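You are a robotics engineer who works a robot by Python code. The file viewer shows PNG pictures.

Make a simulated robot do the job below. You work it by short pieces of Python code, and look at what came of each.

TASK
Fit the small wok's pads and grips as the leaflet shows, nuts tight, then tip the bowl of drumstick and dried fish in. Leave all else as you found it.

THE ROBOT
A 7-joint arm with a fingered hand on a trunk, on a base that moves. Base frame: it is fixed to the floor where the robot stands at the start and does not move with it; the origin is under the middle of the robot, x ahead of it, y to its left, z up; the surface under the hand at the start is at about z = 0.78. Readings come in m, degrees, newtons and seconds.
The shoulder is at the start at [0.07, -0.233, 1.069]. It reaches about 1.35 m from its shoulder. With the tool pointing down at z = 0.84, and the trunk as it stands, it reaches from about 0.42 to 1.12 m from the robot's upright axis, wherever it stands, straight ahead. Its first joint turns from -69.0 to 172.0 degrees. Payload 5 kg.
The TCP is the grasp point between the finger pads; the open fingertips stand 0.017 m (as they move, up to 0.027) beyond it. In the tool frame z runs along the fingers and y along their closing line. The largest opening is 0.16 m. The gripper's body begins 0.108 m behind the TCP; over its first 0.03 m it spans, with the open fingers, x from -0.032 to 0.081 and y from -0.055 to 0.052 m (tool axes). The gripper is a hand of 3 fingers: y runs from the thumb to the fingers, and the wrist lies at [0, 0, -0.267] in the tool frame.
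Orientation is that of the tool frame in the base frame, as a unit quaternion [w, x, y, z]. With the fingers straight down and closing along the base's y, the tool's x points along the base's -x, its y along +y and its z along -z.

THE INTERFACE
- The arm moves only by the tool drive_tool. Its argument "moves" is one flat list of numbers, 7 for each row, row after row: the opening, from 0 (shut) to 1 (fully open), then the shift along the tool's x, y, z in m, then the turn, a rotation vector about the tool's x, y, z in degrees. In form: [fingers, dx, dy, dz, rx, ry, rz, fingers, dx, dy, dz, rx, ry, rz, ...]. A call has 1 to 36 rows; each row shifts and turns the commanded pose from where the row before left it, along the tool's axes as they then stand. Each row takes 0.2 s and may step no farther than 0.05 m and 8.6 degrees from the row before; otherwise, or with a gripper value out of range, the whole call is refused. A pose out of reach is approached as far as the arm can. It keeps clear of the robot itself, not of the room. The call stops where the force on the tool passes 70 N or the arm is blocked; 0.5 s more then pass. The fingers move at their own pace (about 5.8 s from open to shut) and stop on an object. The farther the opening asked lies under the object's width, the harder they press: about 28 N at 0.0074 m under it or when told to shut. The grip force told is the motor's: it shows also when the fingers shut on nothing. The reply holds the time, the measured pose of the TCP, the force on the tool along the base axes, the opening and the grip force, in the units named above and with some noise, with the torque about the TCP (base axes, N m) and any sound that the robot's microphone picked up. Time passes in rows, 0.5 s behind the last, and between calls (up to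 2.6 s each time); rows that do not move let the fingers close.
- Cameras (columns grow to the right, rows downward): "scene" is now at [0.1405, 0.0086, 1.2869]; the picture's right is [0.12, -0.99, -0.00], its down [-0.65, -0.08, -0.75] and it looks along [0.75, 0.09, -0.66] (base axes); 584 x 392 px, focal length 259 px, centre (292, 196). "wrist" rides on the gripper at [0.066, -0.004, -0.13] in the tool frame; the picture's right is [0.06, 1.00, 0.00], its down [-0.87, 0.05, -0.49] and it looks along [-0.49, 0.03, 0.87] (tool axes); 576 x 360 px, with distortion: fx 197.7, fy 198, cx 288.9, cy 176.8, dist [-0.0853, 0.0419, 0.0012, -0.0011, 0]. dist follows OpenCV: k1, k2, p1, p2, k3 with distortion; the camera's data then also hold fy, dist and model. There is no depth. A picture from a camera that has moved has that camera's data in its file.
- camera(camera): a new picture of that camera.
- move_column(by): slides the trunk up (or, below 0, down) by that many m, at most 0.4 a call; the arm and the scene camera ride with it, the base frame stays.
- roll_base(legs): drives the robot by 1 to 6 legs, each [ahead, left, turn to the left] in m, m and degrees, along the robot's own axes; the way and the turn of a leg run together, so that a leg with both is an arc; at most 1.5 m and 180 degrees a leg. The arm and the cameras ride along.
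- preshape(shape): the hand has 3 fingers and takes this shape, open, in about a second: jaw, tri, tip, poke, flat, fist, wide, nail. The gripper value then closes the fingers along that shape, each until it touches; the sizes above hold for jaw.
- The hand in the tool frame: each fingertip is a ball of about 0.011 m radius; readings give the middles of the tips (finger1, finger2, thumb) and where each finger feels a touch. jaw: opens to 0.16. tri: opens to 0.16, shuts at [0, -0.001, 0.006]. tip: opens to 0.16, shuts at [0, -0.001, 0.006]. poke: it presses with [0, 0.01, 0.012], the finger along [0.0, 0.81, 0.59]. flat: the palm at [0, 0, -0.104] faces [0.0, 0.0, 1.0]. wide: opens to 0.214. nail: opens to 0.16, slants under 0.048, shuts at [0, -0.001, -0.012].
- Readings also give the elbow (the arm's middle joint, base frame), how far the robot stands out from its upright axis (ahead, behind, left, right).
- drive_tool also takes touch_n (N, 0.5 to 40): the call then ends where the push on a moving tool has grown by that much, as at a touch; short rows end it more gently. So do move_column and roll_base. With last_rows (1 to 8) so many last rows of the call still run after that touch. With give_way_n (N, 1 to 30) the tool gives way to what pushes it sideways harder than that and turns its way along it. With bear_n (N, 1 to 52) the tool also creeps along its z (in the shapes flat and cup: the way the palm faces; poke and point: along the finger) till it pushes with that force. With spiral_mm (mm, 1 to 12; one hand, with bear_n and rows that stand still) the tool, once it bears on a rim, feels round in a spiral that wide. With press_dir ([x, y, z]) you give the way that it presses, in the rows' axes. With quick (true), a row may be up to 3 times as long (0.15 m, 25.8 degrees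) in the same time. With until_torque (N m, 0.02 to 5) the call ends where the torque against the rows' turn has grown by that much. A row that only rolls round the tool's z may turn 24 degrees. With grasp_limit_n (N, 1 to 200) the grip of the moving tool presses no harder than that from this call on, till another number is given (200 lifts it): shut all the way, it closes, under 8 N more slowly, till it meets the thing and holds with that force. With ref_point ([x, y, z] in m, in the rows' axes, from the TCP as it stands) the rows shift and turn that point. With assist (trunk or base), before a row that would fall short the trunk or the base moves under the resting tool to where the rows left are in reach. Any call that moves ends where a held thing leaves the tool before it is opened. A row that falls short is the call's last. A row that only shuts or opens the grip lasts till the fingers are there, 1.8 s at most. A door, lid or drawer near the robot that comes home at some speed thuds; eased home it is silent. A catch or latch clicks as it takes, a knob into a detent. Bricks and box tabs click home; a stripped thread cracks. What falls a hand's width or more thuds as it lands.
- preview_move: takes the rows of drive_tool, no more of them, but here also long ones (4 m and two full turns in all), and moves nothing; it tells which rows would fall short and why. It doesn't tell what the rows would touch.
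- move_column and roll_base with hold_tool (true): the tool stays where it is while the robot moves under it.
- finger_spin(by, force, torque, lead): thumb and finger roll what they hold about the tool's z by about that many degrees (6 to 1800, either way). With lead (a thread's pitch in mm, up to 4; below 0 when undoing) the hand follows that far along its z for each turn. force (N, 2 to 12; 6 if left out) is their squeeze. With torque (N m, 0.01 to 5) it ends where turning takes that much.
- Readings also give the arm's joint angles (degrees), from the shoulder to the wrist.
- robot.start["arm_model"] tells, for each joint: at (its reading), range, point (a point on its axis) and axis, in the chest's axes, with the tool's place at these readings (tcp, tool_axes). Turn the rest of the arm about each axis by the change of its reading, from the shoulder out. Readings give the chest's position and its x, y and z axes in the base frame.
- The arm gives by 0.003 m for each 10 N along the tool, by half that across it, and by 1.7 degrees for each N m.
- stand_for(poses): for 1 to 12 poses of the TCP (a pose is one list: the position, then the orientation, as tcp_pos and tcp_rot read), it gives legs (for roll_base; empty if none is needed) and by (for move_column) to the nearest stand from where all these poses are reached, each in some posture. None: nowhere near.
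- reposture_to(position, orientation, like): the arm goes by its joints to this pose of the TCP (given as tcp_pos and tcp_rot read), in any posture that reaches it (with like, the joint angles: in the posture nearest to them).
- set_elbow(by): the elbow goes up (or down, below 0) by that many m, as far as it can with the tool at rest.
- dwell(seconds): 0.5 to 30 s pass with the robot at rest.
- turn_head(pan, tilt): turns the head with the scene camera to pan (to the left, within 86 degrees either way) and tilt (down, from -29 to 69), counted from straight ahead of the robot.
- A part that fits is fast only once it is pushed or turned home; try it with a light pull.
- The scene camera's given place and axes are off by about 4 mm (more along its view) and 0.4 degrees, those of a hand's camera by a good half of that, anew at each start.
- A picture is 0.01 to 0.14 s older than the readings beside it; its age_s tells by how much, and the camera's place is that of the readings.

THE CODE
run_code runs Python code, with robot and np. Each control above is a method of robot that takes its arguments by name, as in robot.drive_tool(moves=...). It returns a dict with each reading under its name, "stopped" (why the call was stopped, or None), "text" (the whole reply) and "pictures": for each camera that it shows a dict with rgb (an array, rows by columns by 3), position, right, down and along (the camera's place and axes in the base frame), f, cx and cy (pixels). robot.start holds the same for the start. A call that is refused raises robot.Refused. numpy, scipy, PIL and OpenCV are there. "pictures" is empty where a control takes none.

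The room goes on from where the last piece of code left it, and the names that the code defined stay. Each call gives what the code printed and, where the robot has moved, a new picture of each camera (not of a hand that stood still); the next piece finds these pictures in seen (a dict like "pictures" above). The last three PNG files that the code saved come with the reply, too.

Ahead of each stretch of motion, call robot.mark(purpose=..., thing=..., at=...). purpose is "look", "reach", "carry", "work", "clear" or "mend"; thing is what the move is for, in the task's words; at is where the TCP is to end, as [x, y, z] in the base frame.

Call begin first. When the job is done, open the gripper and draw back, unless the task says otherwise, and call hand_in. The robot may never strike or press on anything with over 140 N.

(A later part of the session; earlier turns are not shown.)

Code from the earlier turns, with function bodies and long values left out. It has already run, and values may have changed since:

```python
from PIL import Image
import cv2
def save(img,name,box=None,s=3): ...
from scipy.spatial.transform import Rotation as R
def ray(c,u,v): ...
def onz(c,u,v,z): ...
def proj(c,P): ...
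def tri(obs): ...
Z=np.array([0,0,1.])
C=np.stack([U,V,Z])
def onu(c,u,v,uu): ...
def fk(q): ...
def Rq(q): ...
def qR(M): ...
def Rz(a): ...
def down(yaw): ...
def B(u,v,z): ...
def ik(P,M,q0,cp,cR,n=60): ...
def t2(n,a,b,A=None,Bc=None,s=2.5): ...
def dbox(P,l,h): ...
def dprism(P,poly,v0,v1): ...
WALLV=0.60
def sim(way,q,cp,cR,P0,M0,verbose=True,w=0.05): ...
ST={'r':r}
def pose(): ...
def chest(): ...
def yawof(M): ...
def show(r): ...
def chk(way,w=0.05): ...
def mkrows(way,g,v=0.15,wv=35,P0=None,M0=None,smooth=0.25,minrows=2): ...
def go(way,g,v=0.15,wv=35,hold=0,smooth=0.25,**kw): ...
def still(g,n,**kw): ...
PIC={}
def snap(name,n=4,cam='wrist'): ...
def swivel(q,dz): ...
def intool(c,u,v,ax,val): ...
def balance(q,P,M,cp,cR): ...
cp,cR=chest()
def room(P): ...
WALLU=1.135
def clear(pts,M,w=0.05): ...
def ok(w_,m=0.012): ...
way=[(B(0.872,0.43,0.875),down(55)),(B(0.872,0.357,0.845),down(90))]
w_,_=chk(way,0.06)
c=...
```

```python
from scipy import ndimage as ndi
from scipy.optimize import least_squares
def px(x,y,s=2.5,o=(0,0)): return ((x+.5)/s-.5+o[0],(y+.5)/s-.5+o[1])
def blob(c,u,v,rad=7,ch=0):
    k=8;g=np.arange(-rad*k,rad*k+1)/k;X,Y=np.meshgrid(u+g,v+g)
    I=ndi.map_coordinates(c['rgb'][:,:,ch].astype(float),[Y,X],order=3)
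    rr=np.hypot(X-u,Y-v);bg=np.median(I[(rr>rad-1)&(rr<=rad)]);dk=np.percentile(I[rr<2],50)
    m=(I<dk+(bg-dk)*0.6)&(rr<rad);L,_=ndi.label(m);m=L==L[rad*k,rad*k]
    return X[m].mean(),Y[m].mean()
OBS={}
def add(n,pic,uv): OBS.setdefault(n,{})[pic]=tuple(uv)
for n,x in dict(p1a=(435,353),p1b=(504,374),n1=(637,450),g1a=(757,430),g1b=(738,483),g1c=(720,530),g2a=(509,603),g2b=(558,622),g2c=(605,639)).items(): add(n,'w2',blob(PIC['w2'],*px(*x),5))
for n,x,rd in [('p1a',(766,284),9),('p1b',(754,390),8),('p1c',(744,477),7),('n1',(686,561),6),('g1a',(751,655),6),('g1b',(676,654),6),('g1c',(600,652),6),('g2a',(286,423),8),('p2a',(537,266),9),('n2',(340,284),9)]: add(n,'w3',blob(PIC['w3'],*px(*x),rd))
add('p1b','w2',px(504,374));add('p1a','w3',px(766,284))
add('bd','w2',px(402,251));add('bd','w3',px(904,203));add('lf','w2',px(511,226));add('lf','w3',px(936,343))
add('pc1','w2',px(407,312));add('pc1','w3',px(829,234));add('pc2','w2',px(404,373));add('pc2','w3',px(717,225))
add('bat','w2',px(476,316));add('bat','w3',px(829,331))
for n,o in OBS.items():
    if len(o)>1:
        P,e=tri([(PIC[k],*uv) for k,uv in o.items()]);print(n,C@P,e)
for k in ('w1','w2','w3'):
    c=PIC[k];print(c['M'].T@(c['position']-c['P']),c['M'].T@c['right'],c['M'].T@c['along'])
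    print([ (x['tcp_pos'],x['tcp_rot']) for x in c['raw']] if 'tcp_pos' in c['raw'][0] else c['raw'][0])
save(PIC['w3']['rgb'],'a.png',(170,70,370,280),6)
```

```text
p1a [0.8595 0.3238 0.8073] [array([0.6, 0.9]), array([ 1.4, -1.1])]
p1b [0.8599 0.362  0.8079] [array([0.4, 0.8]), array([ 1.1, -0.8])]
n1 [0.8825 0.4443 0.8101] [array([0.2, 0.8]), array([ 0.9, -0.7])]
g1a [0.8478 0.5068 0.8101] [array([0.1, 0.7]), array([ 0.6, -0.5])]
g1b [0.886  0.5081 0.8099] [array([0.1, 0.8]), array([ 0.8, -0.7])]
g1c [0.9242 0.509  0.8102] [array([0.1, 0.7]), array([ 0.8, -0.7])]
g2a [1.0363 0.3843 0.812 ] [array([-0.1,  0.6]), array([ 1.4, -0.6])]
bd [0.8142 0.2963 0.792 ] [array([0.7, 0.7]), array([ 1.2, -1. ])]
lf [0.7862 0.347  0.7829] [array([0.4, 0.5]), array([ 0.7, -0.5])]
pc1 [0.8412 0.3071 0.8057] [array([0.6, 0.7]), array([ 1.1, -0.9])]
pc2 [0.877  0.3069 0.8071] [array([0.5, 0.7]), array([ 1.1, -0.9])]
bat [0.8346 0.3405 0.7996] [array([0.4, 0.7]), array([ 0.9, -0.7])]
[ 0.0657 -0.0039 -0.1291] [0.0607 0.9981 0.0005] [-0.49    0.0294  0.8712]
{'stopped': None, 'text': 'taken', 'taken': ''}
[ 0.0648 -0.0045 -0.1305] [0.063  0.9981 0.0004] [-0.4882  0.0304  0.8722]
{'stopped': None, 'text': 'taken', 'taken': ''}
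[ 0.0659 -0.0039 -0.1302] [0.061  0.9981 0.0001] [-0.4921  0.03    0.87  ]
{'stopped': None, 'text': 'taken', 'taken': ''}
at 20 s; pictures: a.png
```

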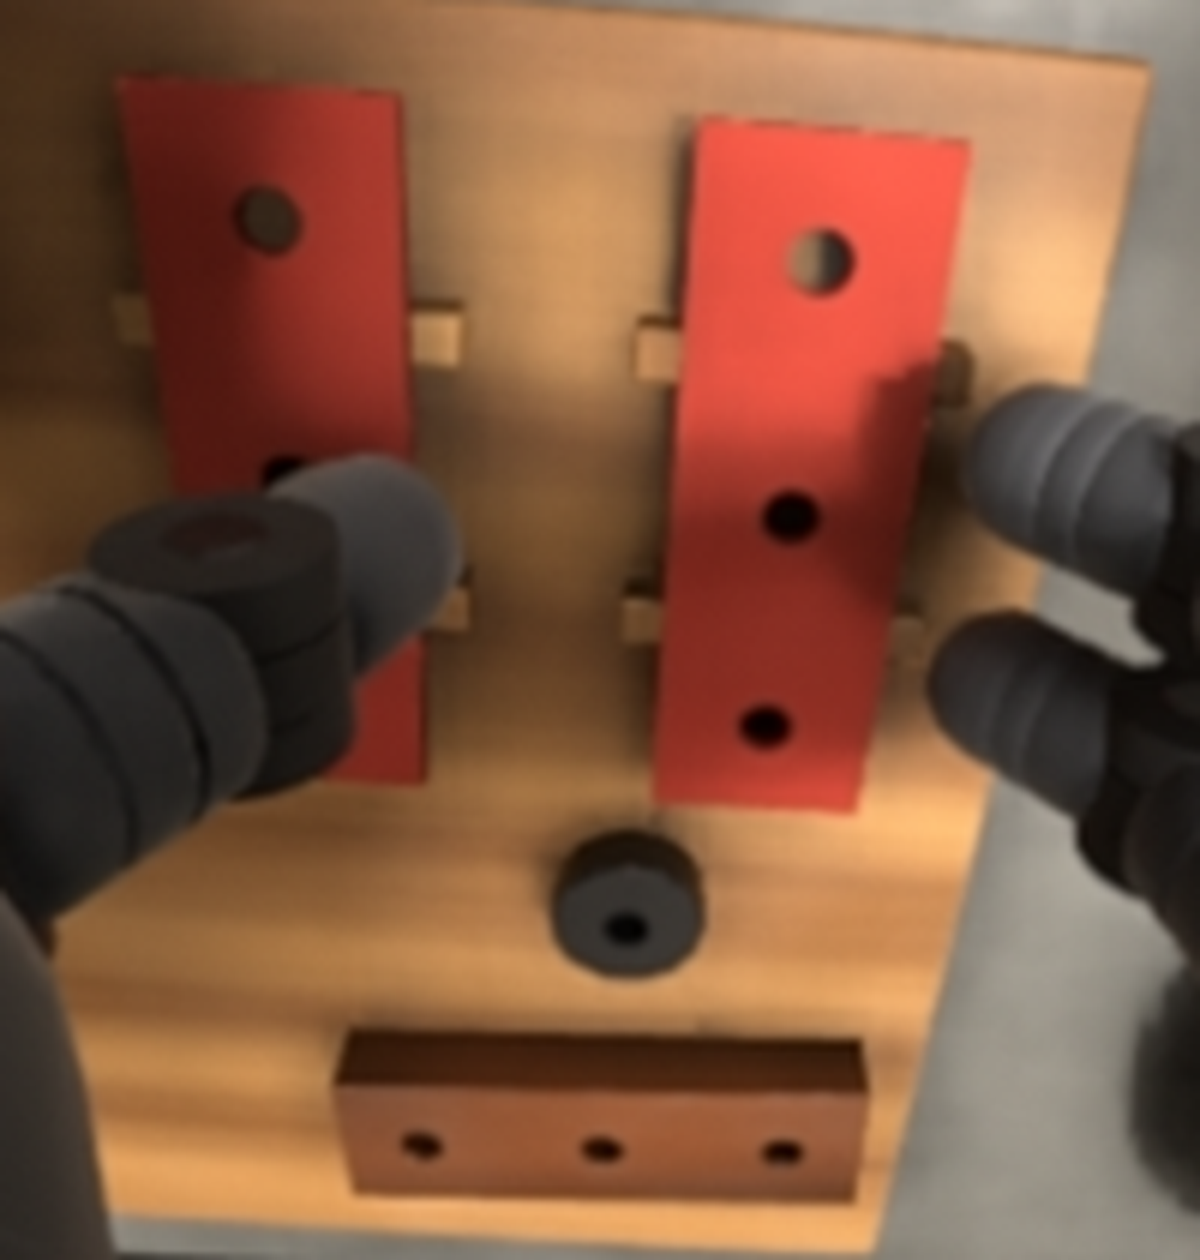

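```python
cs=[robot.camera(camera='wrist')['pictures']['wrist'] for _ in range(5)]
for x in cs: print(x['position'],x['along'],x['right'],x['age_s'])
print(np.abs(cs[0]['rgb'].astype(float)-cs[1]['rgb']).mean())
c=PIC['w3']
def z6(x,y,z): return C@onz(c,*px(x,y,6,(170,70)),z)
print('pad1',[z6(*x,0.8075) for x in [(700,118),(971,141),(856,813),(652,802)]])
print('pad2',[z6(*x,0.8075) for x in [(116,75),(396,94),(421,783),(268,219)]])
print('p1c',C@onz(c,*OBS['p1c']['w3'],0.8075))
print('bat',[z6(*x,0.802) for x in [(638,329),(636,379),(624,597),(622,640)]])
print('nut1',[z6(*x,0.810) for x in [(552,920),(702,925),(626,978),(628,865)]])
print('n2',C@onz(c,*OBS['n2']['w3'],0.81))
print('grip1',[z6(*x,0.810) for x in [(334,1083),(868,1093),(856,1203),(354,1193)]])
print('wall',[C@onz(c,*px(*x),0.782) for x in [(0,208),(228,590),(480,703),(930,716)]])
im=cv2.resize(c['rgb'].astype(np.uint8),None,fx=8,fy=8,interpolation=cv2.INTER_CUBIC)
im=(255*(im/255.)**0.7).astype(np.uint8)
for t in c['r']['fingertips']:
    P=c['P']+c['M']@np.array(t);d=P-c['position'];d/=np.linalg.norm(d);a=np.cross(d,Z);a/=np.linalg.norm(a);b=np.cross(d,a)
    for an in np.linspace(0,6.28,40):
        x=proj(c,P+0.011*(a*np.cos(an)+b*np.sin(an)))[0];cv2.circle(im,tuple(((x+.5)*8-.5).astype(int).tolist()),1,(0,255,0),-1)
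Image.fromarray(im[110*8:220*8,200*8:380*8]).save('a.png')
```

```text
[ 0.9223 -0.0632  0.9735] [ 0.1557  0.4689 -0.8694] [-0.9482  0.3176  0.0015] 0.034
[ 0.9223 -0.0632  0.9735] [ 0.1557  0.4689 -0.8694] [-0.9482  0.3176  0.0015] 0.034
[ 0.9223 -0.0632  0.9735] [ 0.1557  0.4689 -0.8694] [-0.9482  0.3176  0.0015] 0.034
[ 0.9223 -0.0632  0.9735] [ 0.1557  0.4689 -0.8694] [-0.9482  0.3176  0.0015] 0.034
[ 0.9223 -0.0632  0.9735] [ 0.1557  0.4689 -0.8694] [-0.9482  0.3176  0.0015] 0.034
7.0182806069958845
pad1 [array([0.8781, 0.3072, 0.8075]), array([0.8423, 0.3075, 0.8075]), array([0.844 , 0.4182, 0.8075]), array([0.8799, 0.418 , 0.8075])]
pad2 [array([0.954 , 0.306 , 0.8075]), array([0.9176, 0.3066, 0.8075]), array([0.92  , 0.4167, 0.8075]), array([0.936 , 0.3234, 0.8075])]
p1c [0.8616 0.4009 0.8075]
bat [array([0.8854, 0.3371, 0.802 ]), array([0.8854, 0.3446, 0.802 ]), array([0.8861, 0.3811, 0.802 ]), array([0.8862, 0.3891, 0.802 ])]
nut1 [array([0.8971, 0.4444, 0.81  ]), array([0.8695, 0.4438, 0.81  ]), array([0.8831, 0.4582, 0.81  ]), array([0.8835, 0.4304, 0.81  ])]
n2 [1.0016 0.3318 0.81  ]
grip1 [array([0.9422, 0.4925, 0.81  ]), array([0.8328, 0.4878, 0.81  ]), array([0.8305, 0.5243, 0.81  ]), array([0.9415, 0.5286, 0.81  ])]
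wall [array([1.1236, 0.3232, 0.782 ]), array([1.1404, 0.5124, 0.782 ]), array([1.0177, 0.6085, 0.782 ]), array([0.7147, 0.6041, 0.782 ])]
at 20 s; pictures: a.png
```

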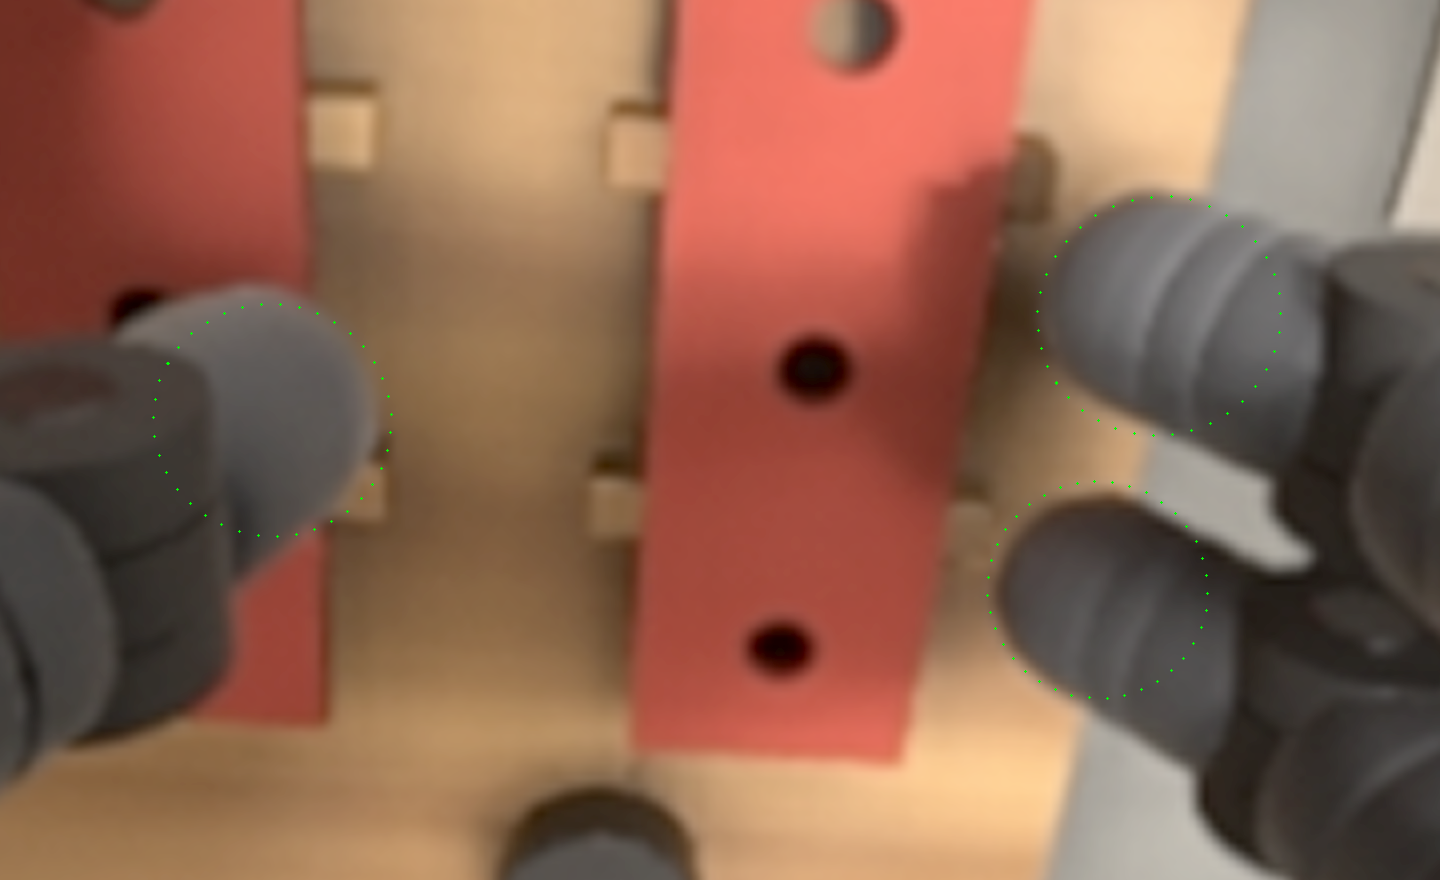

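```python
robot.mark(purpose="reach",thing="first pad",at=list(B(0.861,0.3625,0.811)))
way=[(B(0.877,0.36,0.840),down(135)),(B(0.861,0.3625,0.834),down(179))]
w_,_=chk(way,0.1)
if ok(w_):
    go(way,lambda s:(0.06+0.061*min(1,0.1+s*1.2))/0.16,v=0.09,wv=35)
    c=snap('w4',8);save(c['rgb'],'a.png',None,2.5)
    print(c['M'].T@(c['position']-c['P']),c['M'].T@c['right'],c['M'].T@c['along'])
```

```text
[0.877 0.36  0.84 ] [ 108.    2. -135.   90.  -46.   18.  -40.] e0.0000 elb [0.75 0.04 1.47] {'tray': (0.032, 'fore'), 'leaf': (0.009, 'fing')}
[0.861 0.362 0.834] [ 112.   -2. -142.   93.  -37.   19.  -77.] e0.0000 elb [0.74 0.08 1.5 ] {'tray': (0.03, 'fore'), 'leaf': (0.026, 'fing')}
at 20 s; pictures: none, as the robot has not moved
```

```python
way=[(B(0.882,0.359,0.842),down(110)),(B(0.880,0.36,0.840),down(140)),(B(0.861,0.3625,0.834),down(179))]
w_,_=chk(way,0.09)
if ok(w_):
    go(way,lambda s:(0.06+0.061*min(1,0.1+s*1.2))/0.16,v=0.09,wv=35,hold=1)
    c=snap('w4',8);save(c['rgb'],'a.png',None,2.5)
    print(c['M'].T@(c['position']-c['P']),c['M'].T@c['right'],c['M'].T@c['along'])
```

```text
[0.882 0.359 0.842] [ 106.    4. -131.   89.  -51.   16.  -17.] e0.0000 elb [0.76 0.03 1.45] {'tray': (0.04, 'fore'), 'leaf': (0.019, 'fing')}
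[0.88 0.36 0.84] [ 109.    1. -136.   90.  -44.   19.  -44.] e0.0000 elb [0.75 0.05 1.47] {'tray': (0.03, 'fore'), 'leaf': (0.023, 'fing')}
[0.861 0.362 0.834] [ 112.   -3. -143.   93.  -35.   20.  -77.] e0.0000 elb [0.73 0.08 1.5 ] {'tray': (0.029, 'fore'), 'leaf': (0.036, 'fing')}
t 23.6 uvz [0.8618 0.3617 0.8352] yaw 178.8 zax [ 0.002  0.    -1.   ] F [ 1.3 -0.2 -0.2] T [-0.02  0.03 -0.01] w 0.1183 g 0.1 q [103.3, 5.9, -126.2, 91.6, -55.0, 12.0, -86.0] elb [0.76 0.01 1.43] stop None
    fingertips: [[0.0152, 0.0716, 0.0058], [-0.0148, 0.0701, 0.0063], [-0.0004, -0.072, 0.0053]]
[ 0.0662 -0.0045 -0.1287] [ 0.0638  0.998  -0.0017] [-0.4911  0.0329  0.8704]
at 24 s; pictures: scene, wrist, a.png
```

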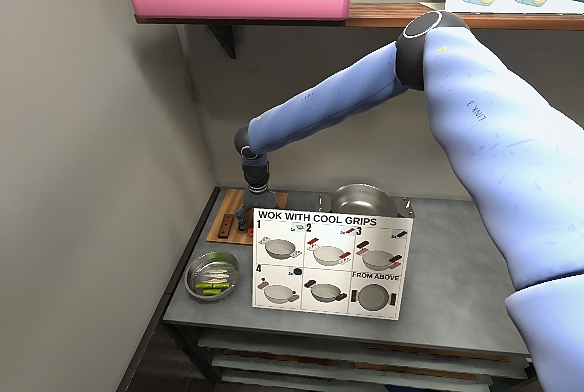

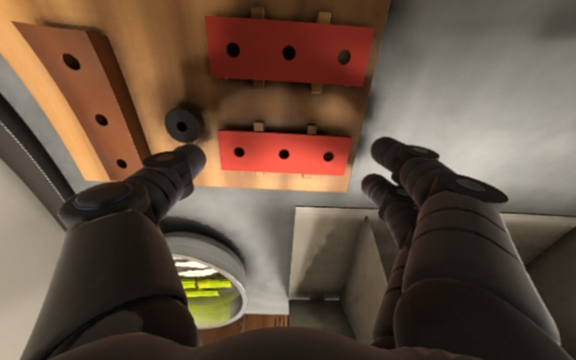

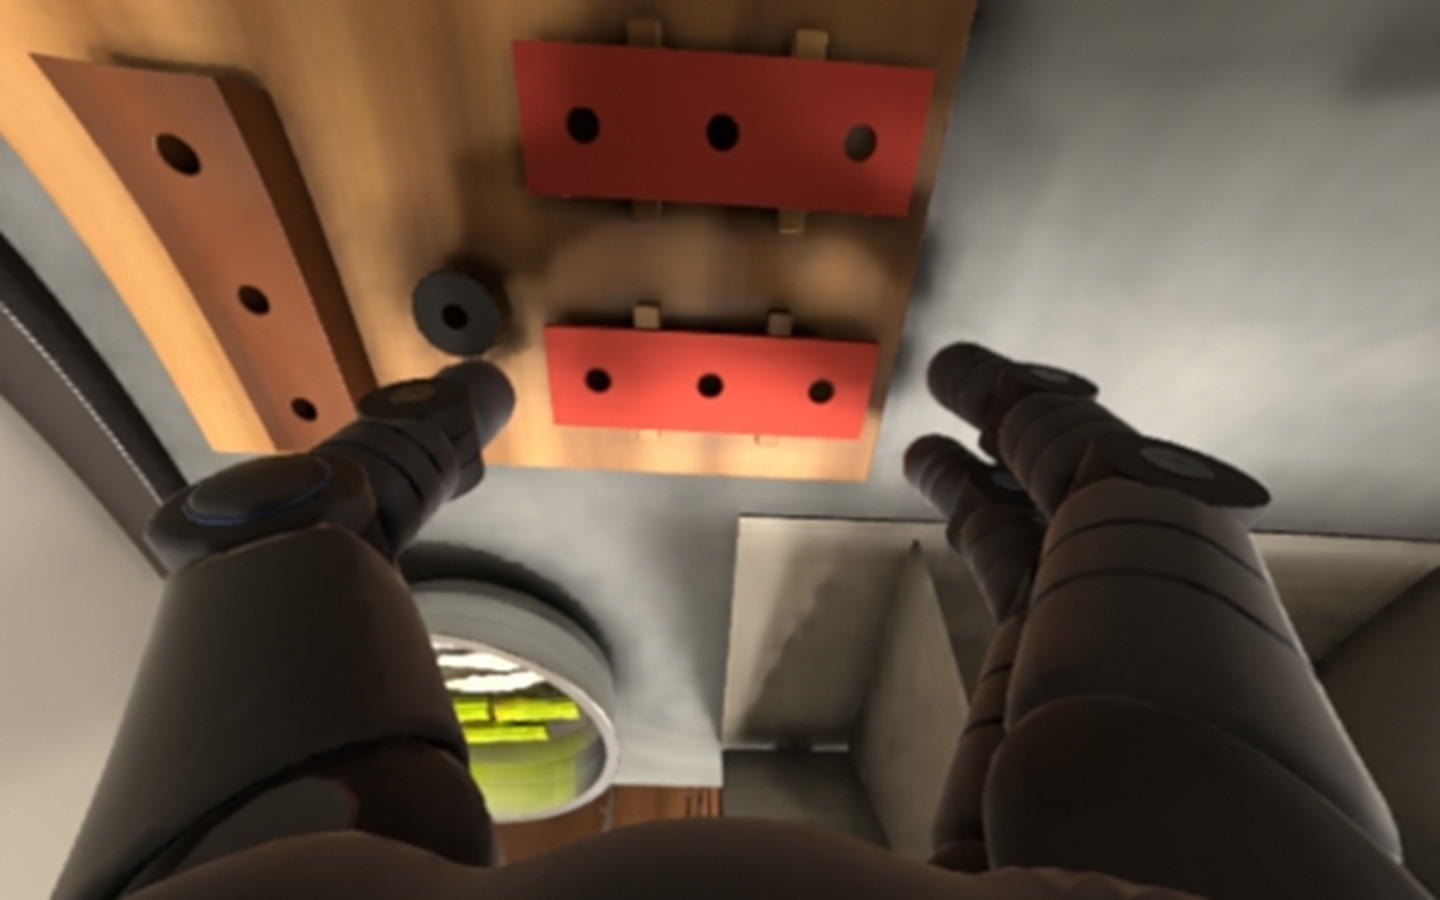

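```python
for n,x,rd in [('p1a',(820,391),8),('p1b',(709,385),8),('p1c',(597,380),8),('n1',(454,317),8),('g1a',(304,409),8),('g1b',(253,299),10),('g1c',(177,154),14),('p2a',(860,142),11),('p2b',(722,132),11),('p2c',(582,124),11)]: add(n,'w4',blob(PIC['w4'],*px(*x),rd))
add('bd','w4',px(868,482));add('lf','w4',px(739,515));add('pc1','w4',px(860,439));add('pc2','w4',px(878,345))
for n,x in dict(p1a=(464,555),p1b=(506,569),p1c=(546,583),g1a=(656,613),g1b=(643,637),g1c=(631,660),p2b=(487,620),p2c=(525,632)).items():
    pass
CAL=np.zeros(6)
def camR(c):
    M=np.array([c['right'],c['down'],c['along']]).T;u_,_,v_=np.linalg.svd(M);return u_@v_
def fix(c,cal=None):
    cal=CAL if cal is None else cal
    M=camR(c);M2=M@R.from_rotvec(cal[3:]).as_matrix();d=dict(c)
    d['position']=c['position']+M@cal[:3];d['right'],d['down'],d['along']=M2.T;return d
def bundle(names,sp=0.0002,sr=0.0007):
    pics=sorted({k for n in names for k in OBS[n]})
    X0=np.array([tri([(PIC[k],*uv) for k,uv in OBS[n].items()])[0] for n in names])
    def res(x):
        cal=x[:6];X=x[6:6+3*len(names)].reshape(-1,3);D=x[6+3*len(names):].reshape(-1,6)
        cs={k:fix(PIC[k],cal+D[i]) for i,k in enumerate(pics)}
        e=[(proj(cs[k],X[i])[0]-uv)/0.3 for i,n in enumerate(names) for k,uv in OBS[n].items()]
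        return np.r_[np.ravel(e),cal[:3]/0.0025,cal[3:]/0.004,np.ravel(D[:,:3])/sp,np.ravel(D[:,3:])/sr]
    s=least_squares(res,np.r_[np.zeros(6),X0.ravel(),np.zeros(6*len(pics))],x_scale=0.001,loss='soft_l1')
    sd=np.sqrt(np.diag(np.linalg.inv(s.jac.T@s.jac)))
    print('cal',s.x[:6],'sd',sd[:6],'cost',s.cost,len(s.fun))
    print({k:np.round(1000*d,1) for k,d in zip(pics,s.x[6+3*len(names):].reshape(-1,6))})
    return s.x[:6],dict(zip(names,s.x[6:6+3*len(names)].reshape(-1,3)))
CAL,X=bundle([n for n in OBS if len(OBS[n])>1])
for n in X:print(n,C@X[n])
```

```text
cal [0.001  0.0025 0.0011 0.0006 0.0015 0.0002] sd [0.0006 0.0016 0.0027 0.0019 0.0026 0.0028] cost 17.843016127258988 100
{'w2': array([ 0. , -0. ,  0. ,  0.1,  0.2, -0.1]), 'w3': array([-0.1, -0.1,  0.1,  0.1, -0. , -0.1]), 'w4': array([ 0. ,  0.1, -0.1, -0.2, -0.1,  0.2])}
p1a [0.8595 0.3266 0.8093]
p1b [0.8599 0.3647 0.8095]
n1 [0.8819 0.4459 0.8122]
g1a [0.8474 0.5076 0.8122]
g1b [0.8852 0.5091 0.8121]
g1c [0.9232 0.5103 0.8122]
g2a [1.0354 0.387  0.8129]
p1c [0.8603 0.4029 0.8082]
p2a [0.9342 0.3258 0.8103]
bd [0.8147 0.2994 0.7959]
lf [0.7869 0.3495 0.7852]
pc1 [0.8412 0.3099 0.8087]
pc2 [0.8767 0.3099 0.8092]
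bat [0.8346 0.343  0.8023]
at 24 s; pictures: none, as the robot has not moved
```

```python
r=go([(B(0.8594,0.3637,0.829),down(179.4)),(B(0.8594,0.3637,0.8122),down(179.4))],0.117/0.16,v=0.03,touch_n=4)
if not r['stopped']:
    still(0.09/0.16,2,grasp_limit_n=10)
c=snap('w5',8);save(c['rgb'],'a.png',(140,90,440,240),5)
```

```text
t 25.2 uvz [0.8592 0.3624 0.8118] yaw 179.1 zax [ 0.  0. -1.] F [-0.9 -0.2 -0.9] T [ 0.02 -0.02  0.04] w 0.1183 g 0.1 q [101.6, 5.3, -126.8, 90.6, -54.2, 10.9, -86.6] elb [0.77 0.02 1.41] stop None
    fingertips: [[0.0159, 0.0687, 0.0059], [-0.0151, 0.0694, 0.0062], [0.0, -0.0699, 0.0047]]
t 26.4 uvz [0.8598 0.3638 0.8133] yaw 179.1 zax [-0.     0.002 -1.   ] F [-0.4  0.8  1.9] T [ 0.08 -0.01  0.  ] w 0.1037 g 10.5 q [101.7, 5.4, -126.8, 90.7, -54.2, 10.9, -86.6] elb [0.77 0.02 1.41] stop None
    mean force: [0.14, -0.21, 0.66]
    fingertips: [[0.015, 0.0612, 0.007], [-0.0157, 0.0605, 0.0073], [0.0, -0.0659, 0.0052]]
    touch: [[0.0153, 0.0532, 0.0066], [-0.0153, 0.0525, 0.0066], [0.0, -0.0571, 0.0082]]
at 26 s; pictures: scene, wrist, a.png
```

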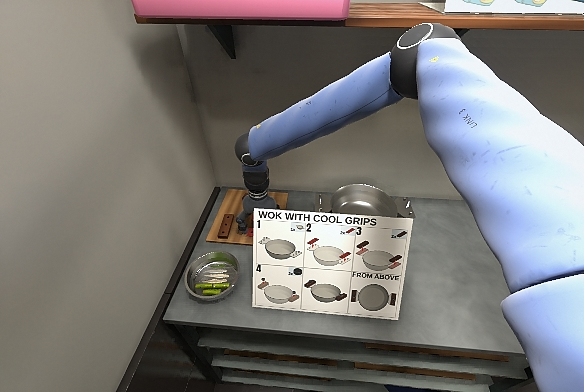

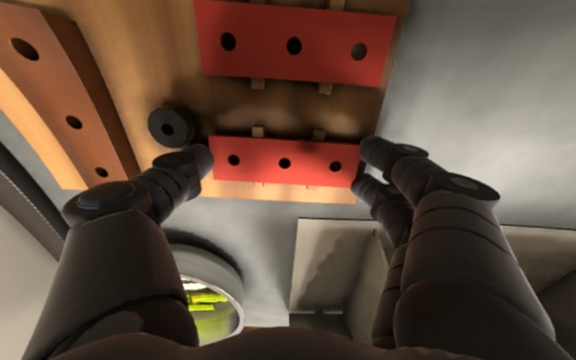

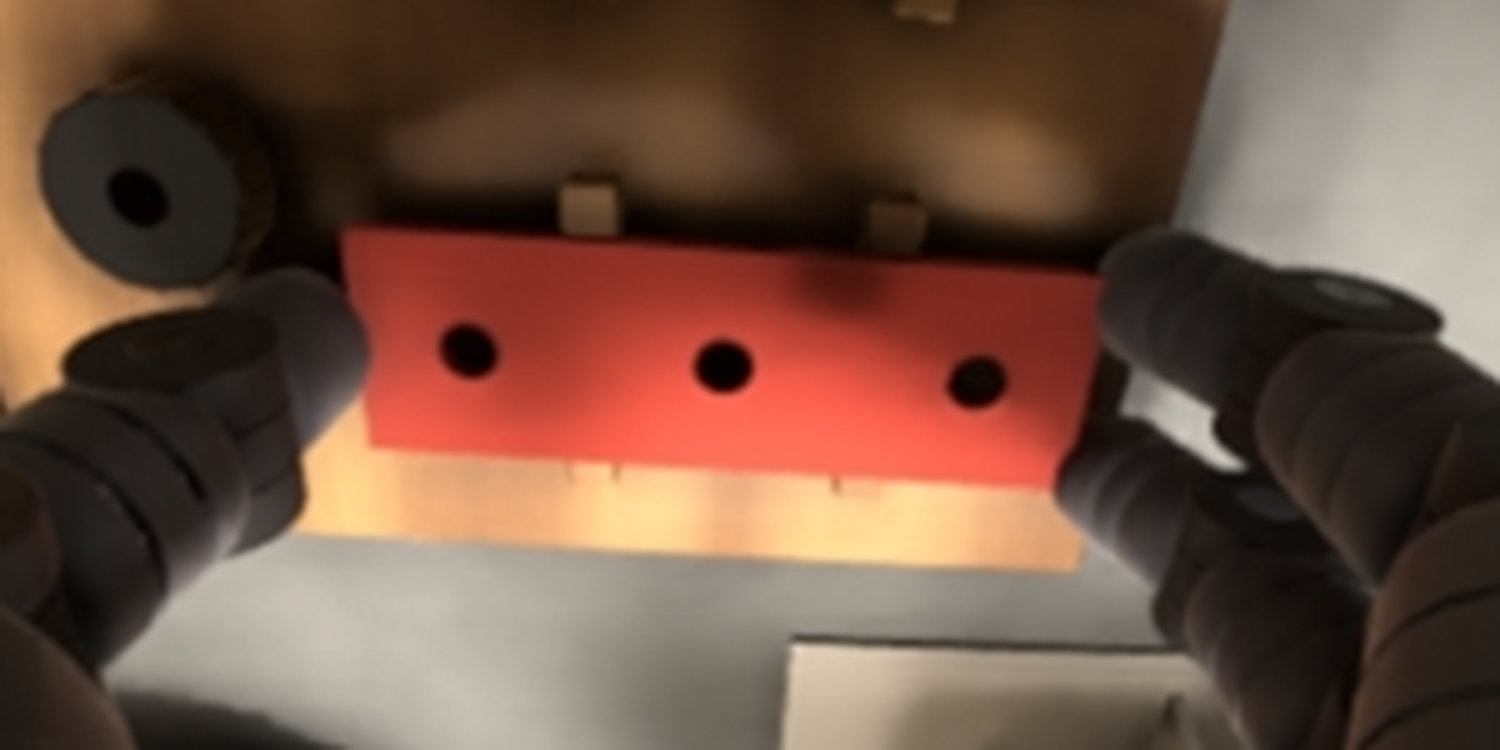

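```python
GP=0.09/0.16
robot.mark(purpose="carry",thing="first pad to the wok's left ear",at=list(B(0.98,0.15,0.865)))
way=[(B(0.861,0.3637,0.845),down(179)),(B(0.94,0.31,0.875),down(130)),(B(0.98,0.245,0.915),down(90))]
w_,_=chk(way,0.11)
if ok(w_,0.02):
    go(way,GP,v=0.08,wv=35,hold=1)
    c=snap('w6',8);save(c['rgb'],'a.png',None,2.5)
```

```text
[0.861 0.364 0.845] [ 104.    6. -126.   91.  -55.   13.  -86.] e0.0000 elb [0.76 0.01 1.43] {'leaf': (0.047, 'fing')}
[0.94  0.31  0.875] [ 101.   12. -120.   84.  -63.   14.  -50.] e0.0000 elb [ 0.77 -0.04  1.41] {}
[0.98  0.245 0.915] [ 101.   18. -115.   82.  -70.   13.  -18.] e0.0000 elb [ 0.77 -0.1   1.41] {'shelf': (0.044, 'fore')}
t 27.4 uvz [0.8679 0.3584 0.8443] yaw 175.6 zax [ 0.  0. -1.] F [-0.  -0.2 -0.6] T [ 0.01 -0.02 -0.05] w 0.0883 g 0.0 q [103.5, 6.5, -125.4, 91.2, -56.1, 12.4, -83.8] elb [0.76 0.   1.43] stop stopped in row 4: the held thing left the tool; the commanded pose is now the measured one
    fingertips: [[0.0151, 0.054, 0.0073], [-0.0147, 0.0533, 0.0071], [0.0001, -0.0562, 0.0055]]
    stopped in row 4: the held thing left the tool; the commanded pose is now the measured one
at 27 s; pictures: scene, wrist, a.png
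```

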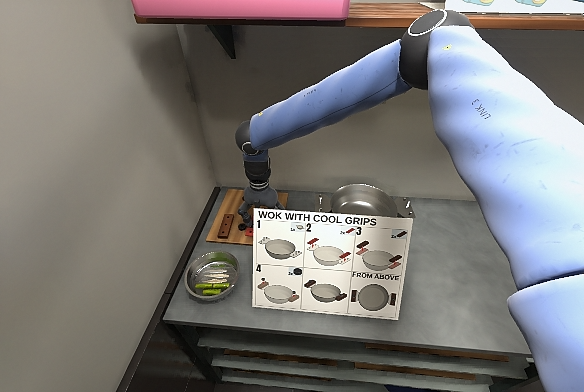

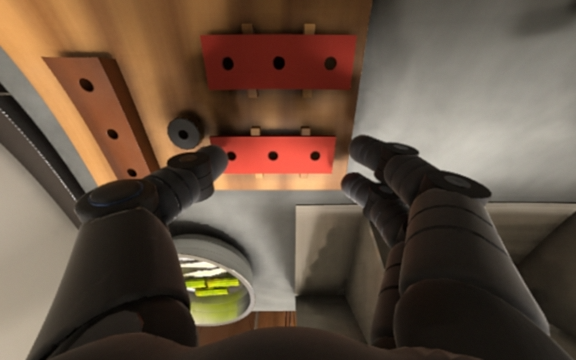

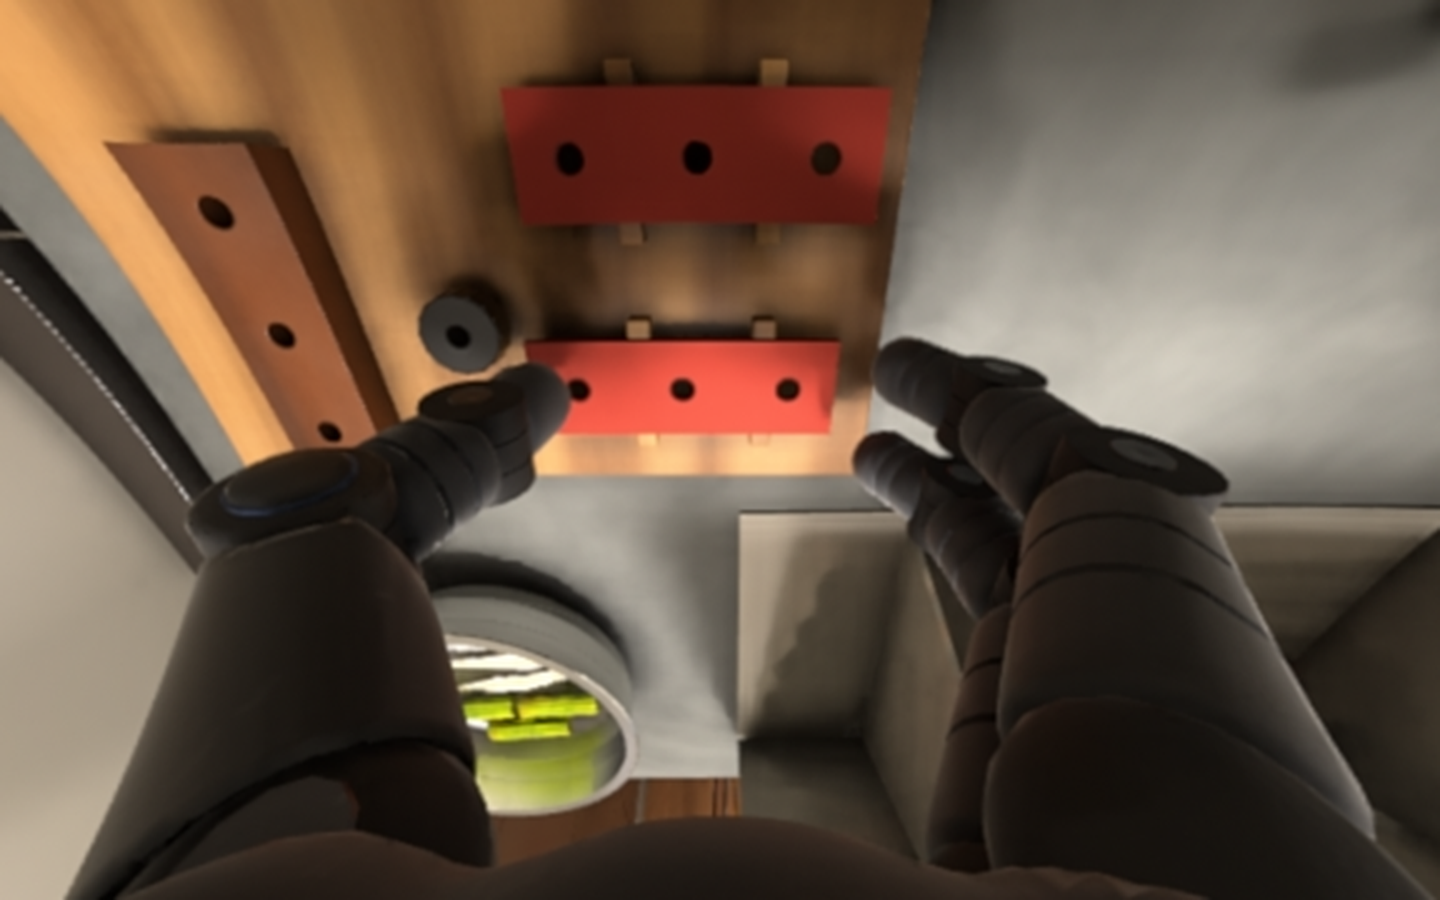

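```python
for n,x,rd in [('q1a',(788,389),7),('q1b',(682,390),7),('n1b',(458,336),7),('g1a',(329,431),7),('g1b',(281,335),9),('g1c',(215,212),12),('p2a',(826,158),11),('p2b',(697,157),11),('p2c',(569,159),11)]: add(n,'w6',blob(PIC['w6'],*px(*x),rd))
for n,x,rd in [('h1a',(335,166),9),('h1b',(284,163),9),('h1c',(233,160),9),('n1b',(167,129),9),('g1a',(101,172),9),('g1b',(73,122),12),('g1c',(25,48),20),('p2a',(358,51),13),('p2b',(294,46),13),('p2c',(228,41),13)]: add(n,'w5',blob(PIC['w5'],*x,rd))
CAL,X=bundle([n for n in OBS if len(OBS[n])>1])
for n in X:print(n,C@X[n])
for n in ('h1a','h1b','h1c'):print(n,C@onz(fix(PIC['w5']),*OBS[n]['w5'],0.8093))
for n in ('q1a','q1b'):print(n,C@onz(fix(PIC['w6']),*OBS[n]['w6'],0.8093))
def gam(c,g=0.55): return 255*(np.clip(c['rgb'],0,255)/255.)**g
save(gam(PIC['w5']),'a.png',(190,110,390,215),7)
save(gam(PIC['w6']),'b.png',(190,110,390,215),7)
```

```text
cal [ 0.0016  0.0023  0.001  -0.0002 -0.0007  0.0011] sd [0.0005 0.0016 0.0026 0.0018 0.0024 0.0028] cost 27.864608430636004 144
{'w2': array([-0. , -0. ,  0. ,  0.1,  0. , -0.1]), 'w3': array([ 0. ,  0. ,  0. , -0.1,  0.1, -0.2]), 'w4': array([-0.1,  0.7, -0.1, -0.3, -0.5,  0.1]), 'w5': array([ 0.5,  0. ,  0.4, -0.2,  0.4,  0.6]), 'w6': array([-0.2, -0.4, -0.3,  0.6, -0.2, -0.3])}
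p1a [0.8592 0.3266 0.8098]
p1b [0.8596 0.3645 0.8099]
n1 [0.8817 0.4457 0.8125]
g1a [0.8472 0.5074 0.8128]
g1b [0.8851 0.5089 0.8126]
g1c [0.9231 0.51   0.8127]
g2a [1.0349 0.3865 0.8135]
p1c [0.86   0.4027 0.8087]
p2a [0.9336 0.3257 0.8109]
bd [0.8144 0.2995 0.7963]
lf [0.7866 0.3496 0.7856]
pc1 [0.8409 0.3099 0.8091]
pc2 [0.8762 0.3098 0.8097]
bat [0.8343 0.343  0.8026]
p2b [0.9344 0.3633 0.8083]
p2c [0.9348 0.4009 0.8103]
n1b [0.8834 0.4457 0.8142]
h1a [0.8589 0.3281 0.8093]
h1b [0.8594 0.3666 0.8093]
h1c [0.8603 0.4045 0.8093]
q1a [0.8593 0.3332 0.8093]
q1b [0.8598 0.3712 0.8093]
at 27 s; pictures: a.png, b.png
```

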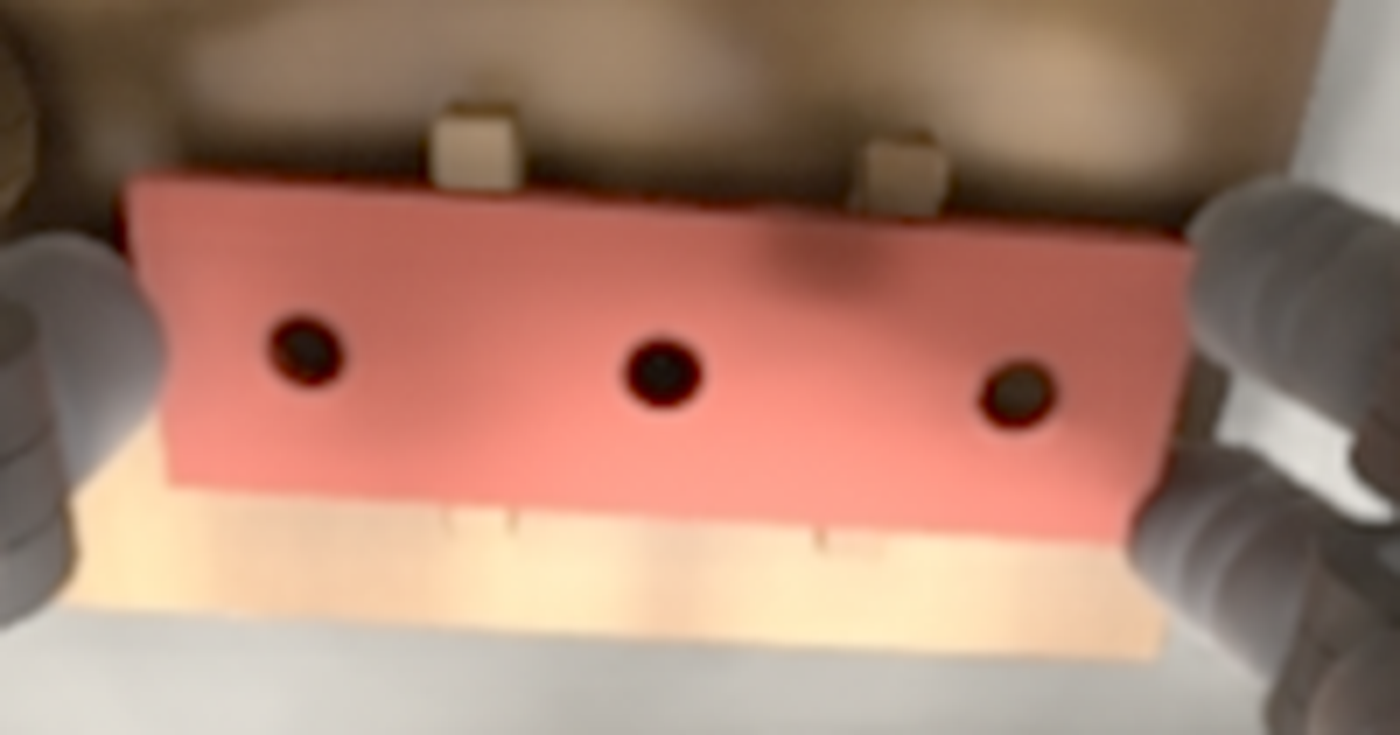

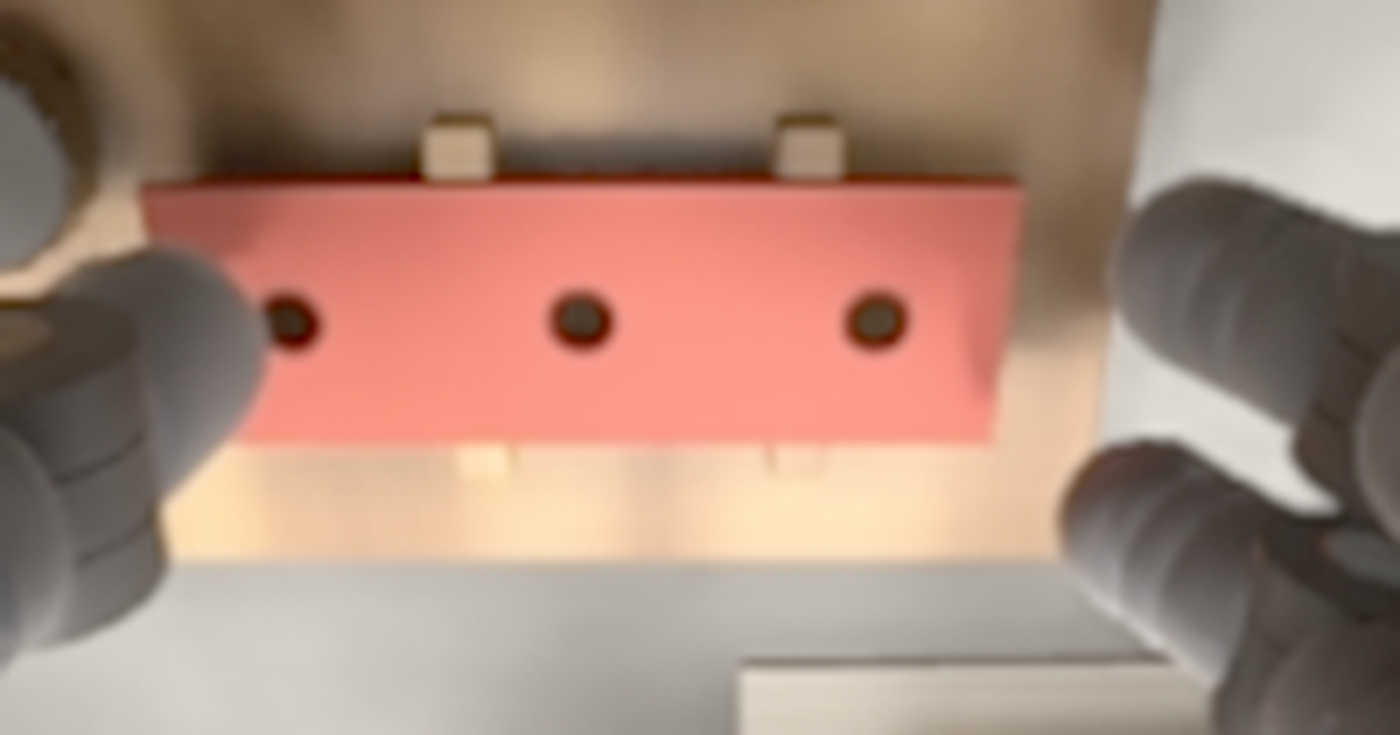

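```python
robot.mark(purpose="mend",thing="first pad",at=list(B(0.8583,0.371,0.809)))
go([(B(0.8583,0.371,0.830),down(181))],0.120/0.16,v=0.022)
r=go([(B(0.8583,0.371,0.8088),down(181))],0.120/0.16,v=0.03,touch_n=4)
if not r['stopped']:
    still(GP,3,grasp_limit_n=6)
c=snap('w7',8);save(gam(c),'a.png',(140,90,440,240),5)
```

```text
t 28.8 uvz [0.8581 0.3712 0.8275] yaw -178.9 zax [-0.     0.002 -1.   ] F [-1.2  0.7  0.6] T [-0.01 -0.01 -0.05] w 0.1183 g 0.0 q [102.7, 5.1, -126.0, 91.0, -54.9, 11.8, -87.8] elb [0.77 0.02 1.42] stop None
    fingertips: [[0.0145, 0.0705, 0.0073], [-0.0154, 0.0701, 0.0076], [0.0005, -0.0714, 0.0052]]
t 30.2 uvz [0.8593 0.3707 0.81  ] yaw -178.9 zax [-0.     0.002 -1.   ] F [ 0.3 -0.8  0.1] T [-0.02 -0.02  0.01] w 0.1183 g 0.2 q [101.3, 4.8, -126.6, 90.2, -54.3, 10.9, -88.2] elb [0.76 0.02 1.41] stop None
    fingertips: [[0.0145, 0.0705, 0.0073], [-0.0154, 0.0701, 0.0076], [0.0005, -0.0714, 0.0052]]
t 31.5 uvz [0.8592 0.3705 0.8104] yaw -178.9 zax [-0.     0.002 -1.   ] F [-0.  -1.2  1.1] T [-0.07  0.01  0.05] w 0.1057 g 5.6 q [101.4, 4.8, -126.6, 90.1, -54.4, 11.0, -88.2] elb [0.77 0.02 1.41] stop None
    mean force: [0.0, -0.05, 0.62]
    fingertips: [[0.0145, 0.0638, 0.0065], [-0.0142, 0.0631, 0.0053], [-0.0003, -0.0644, 0.0052]]
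    touch: [[0.0151, 0.0551, 0.0064], [-0.0155, 0.0593, 0.0116], [-0.0001, -0.0565, 0.0051]]
at 32 s; pictures: scene, wrist, a.png
```

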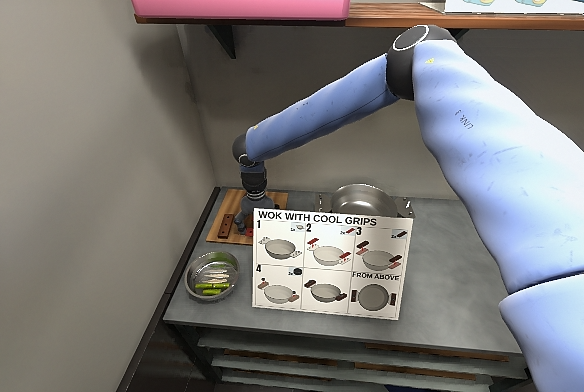

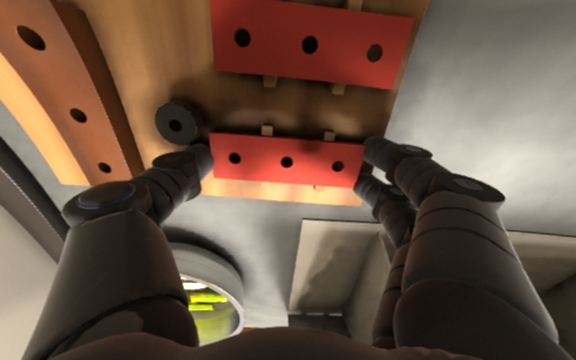

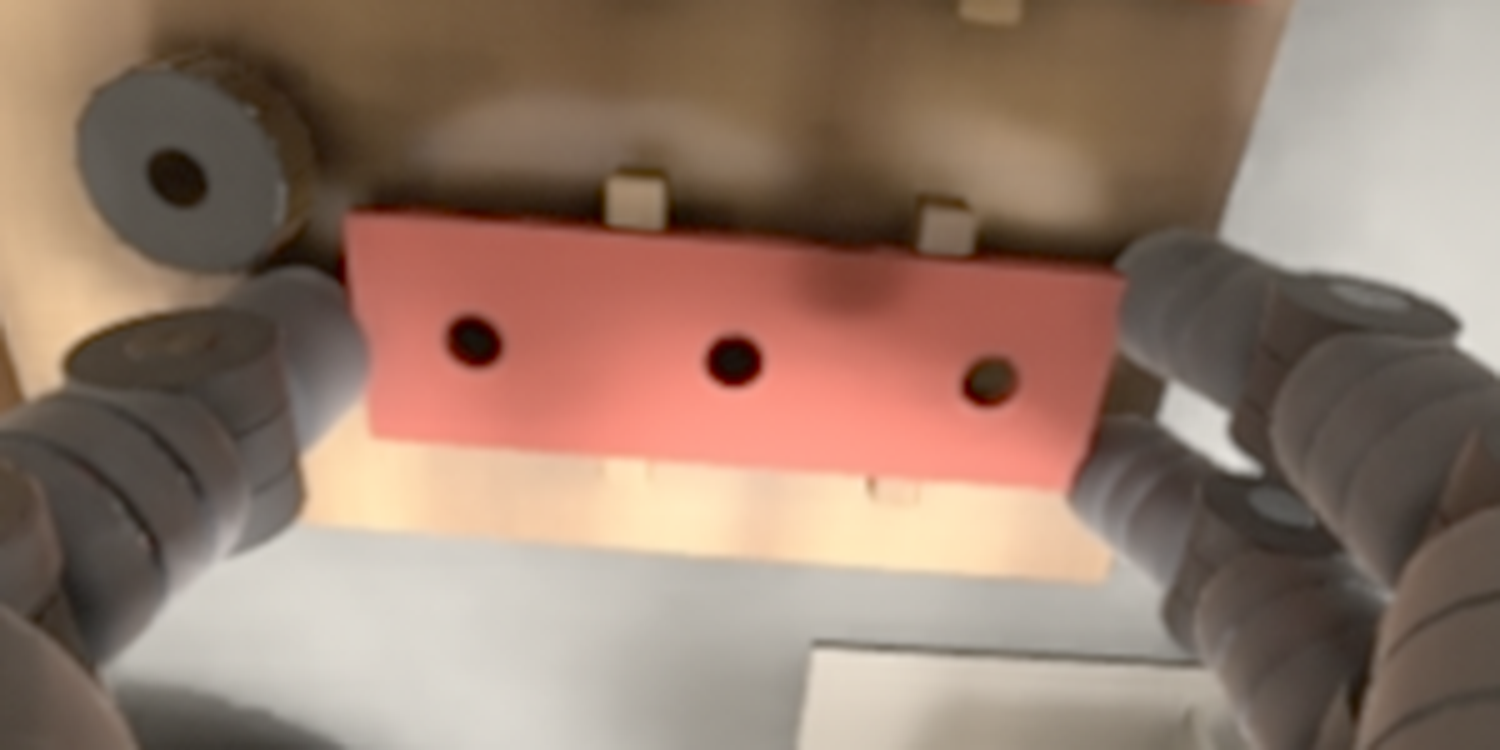

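```python
robot.mark(purpose="carry",thing="first pad to the wok's left ear",at=list(B(0.98,0.15,0.865)))
way=[(B(0.859,0.3705,0.845),down(181)),(B(0.94,0.31,0.875),down(130)),(B(0.98,0.245,0.915),down(90))]
go(way,GP,v=0.07,wv=30,hold=1)
c=snap('w8',8);save(gam(c,0.8),'a.png',None,2.5)
```

```text
t 35.7 uvz [0.9797 0.2453 0.9143] yaw 89.7 zax [-0.001 -0.004 -1.   ] F [-0.1  0.2 -0.6] T [-0.02 -0.04 -0.01] w 0.1056 g 5.8 q [100.9, 18.0, -114.4, 82.5, -70.8, 12.7, -17.8] elb [ 0.77 -0.1   1.41] stop None
    fingertips: [[0.0149, 0.0628, 0.0056], [-0.0155, 0.0624, 0.0076], [-0.0005, -0.0657, 0.0049]]
    touch: [[0.0154, 0.0544, 0.0053], [-0.0152, 0.0537, 0.0072], [-0.0005, -0.0558, 0.0064]]
at 36 s; pictures: scene, wrist, a.png
```

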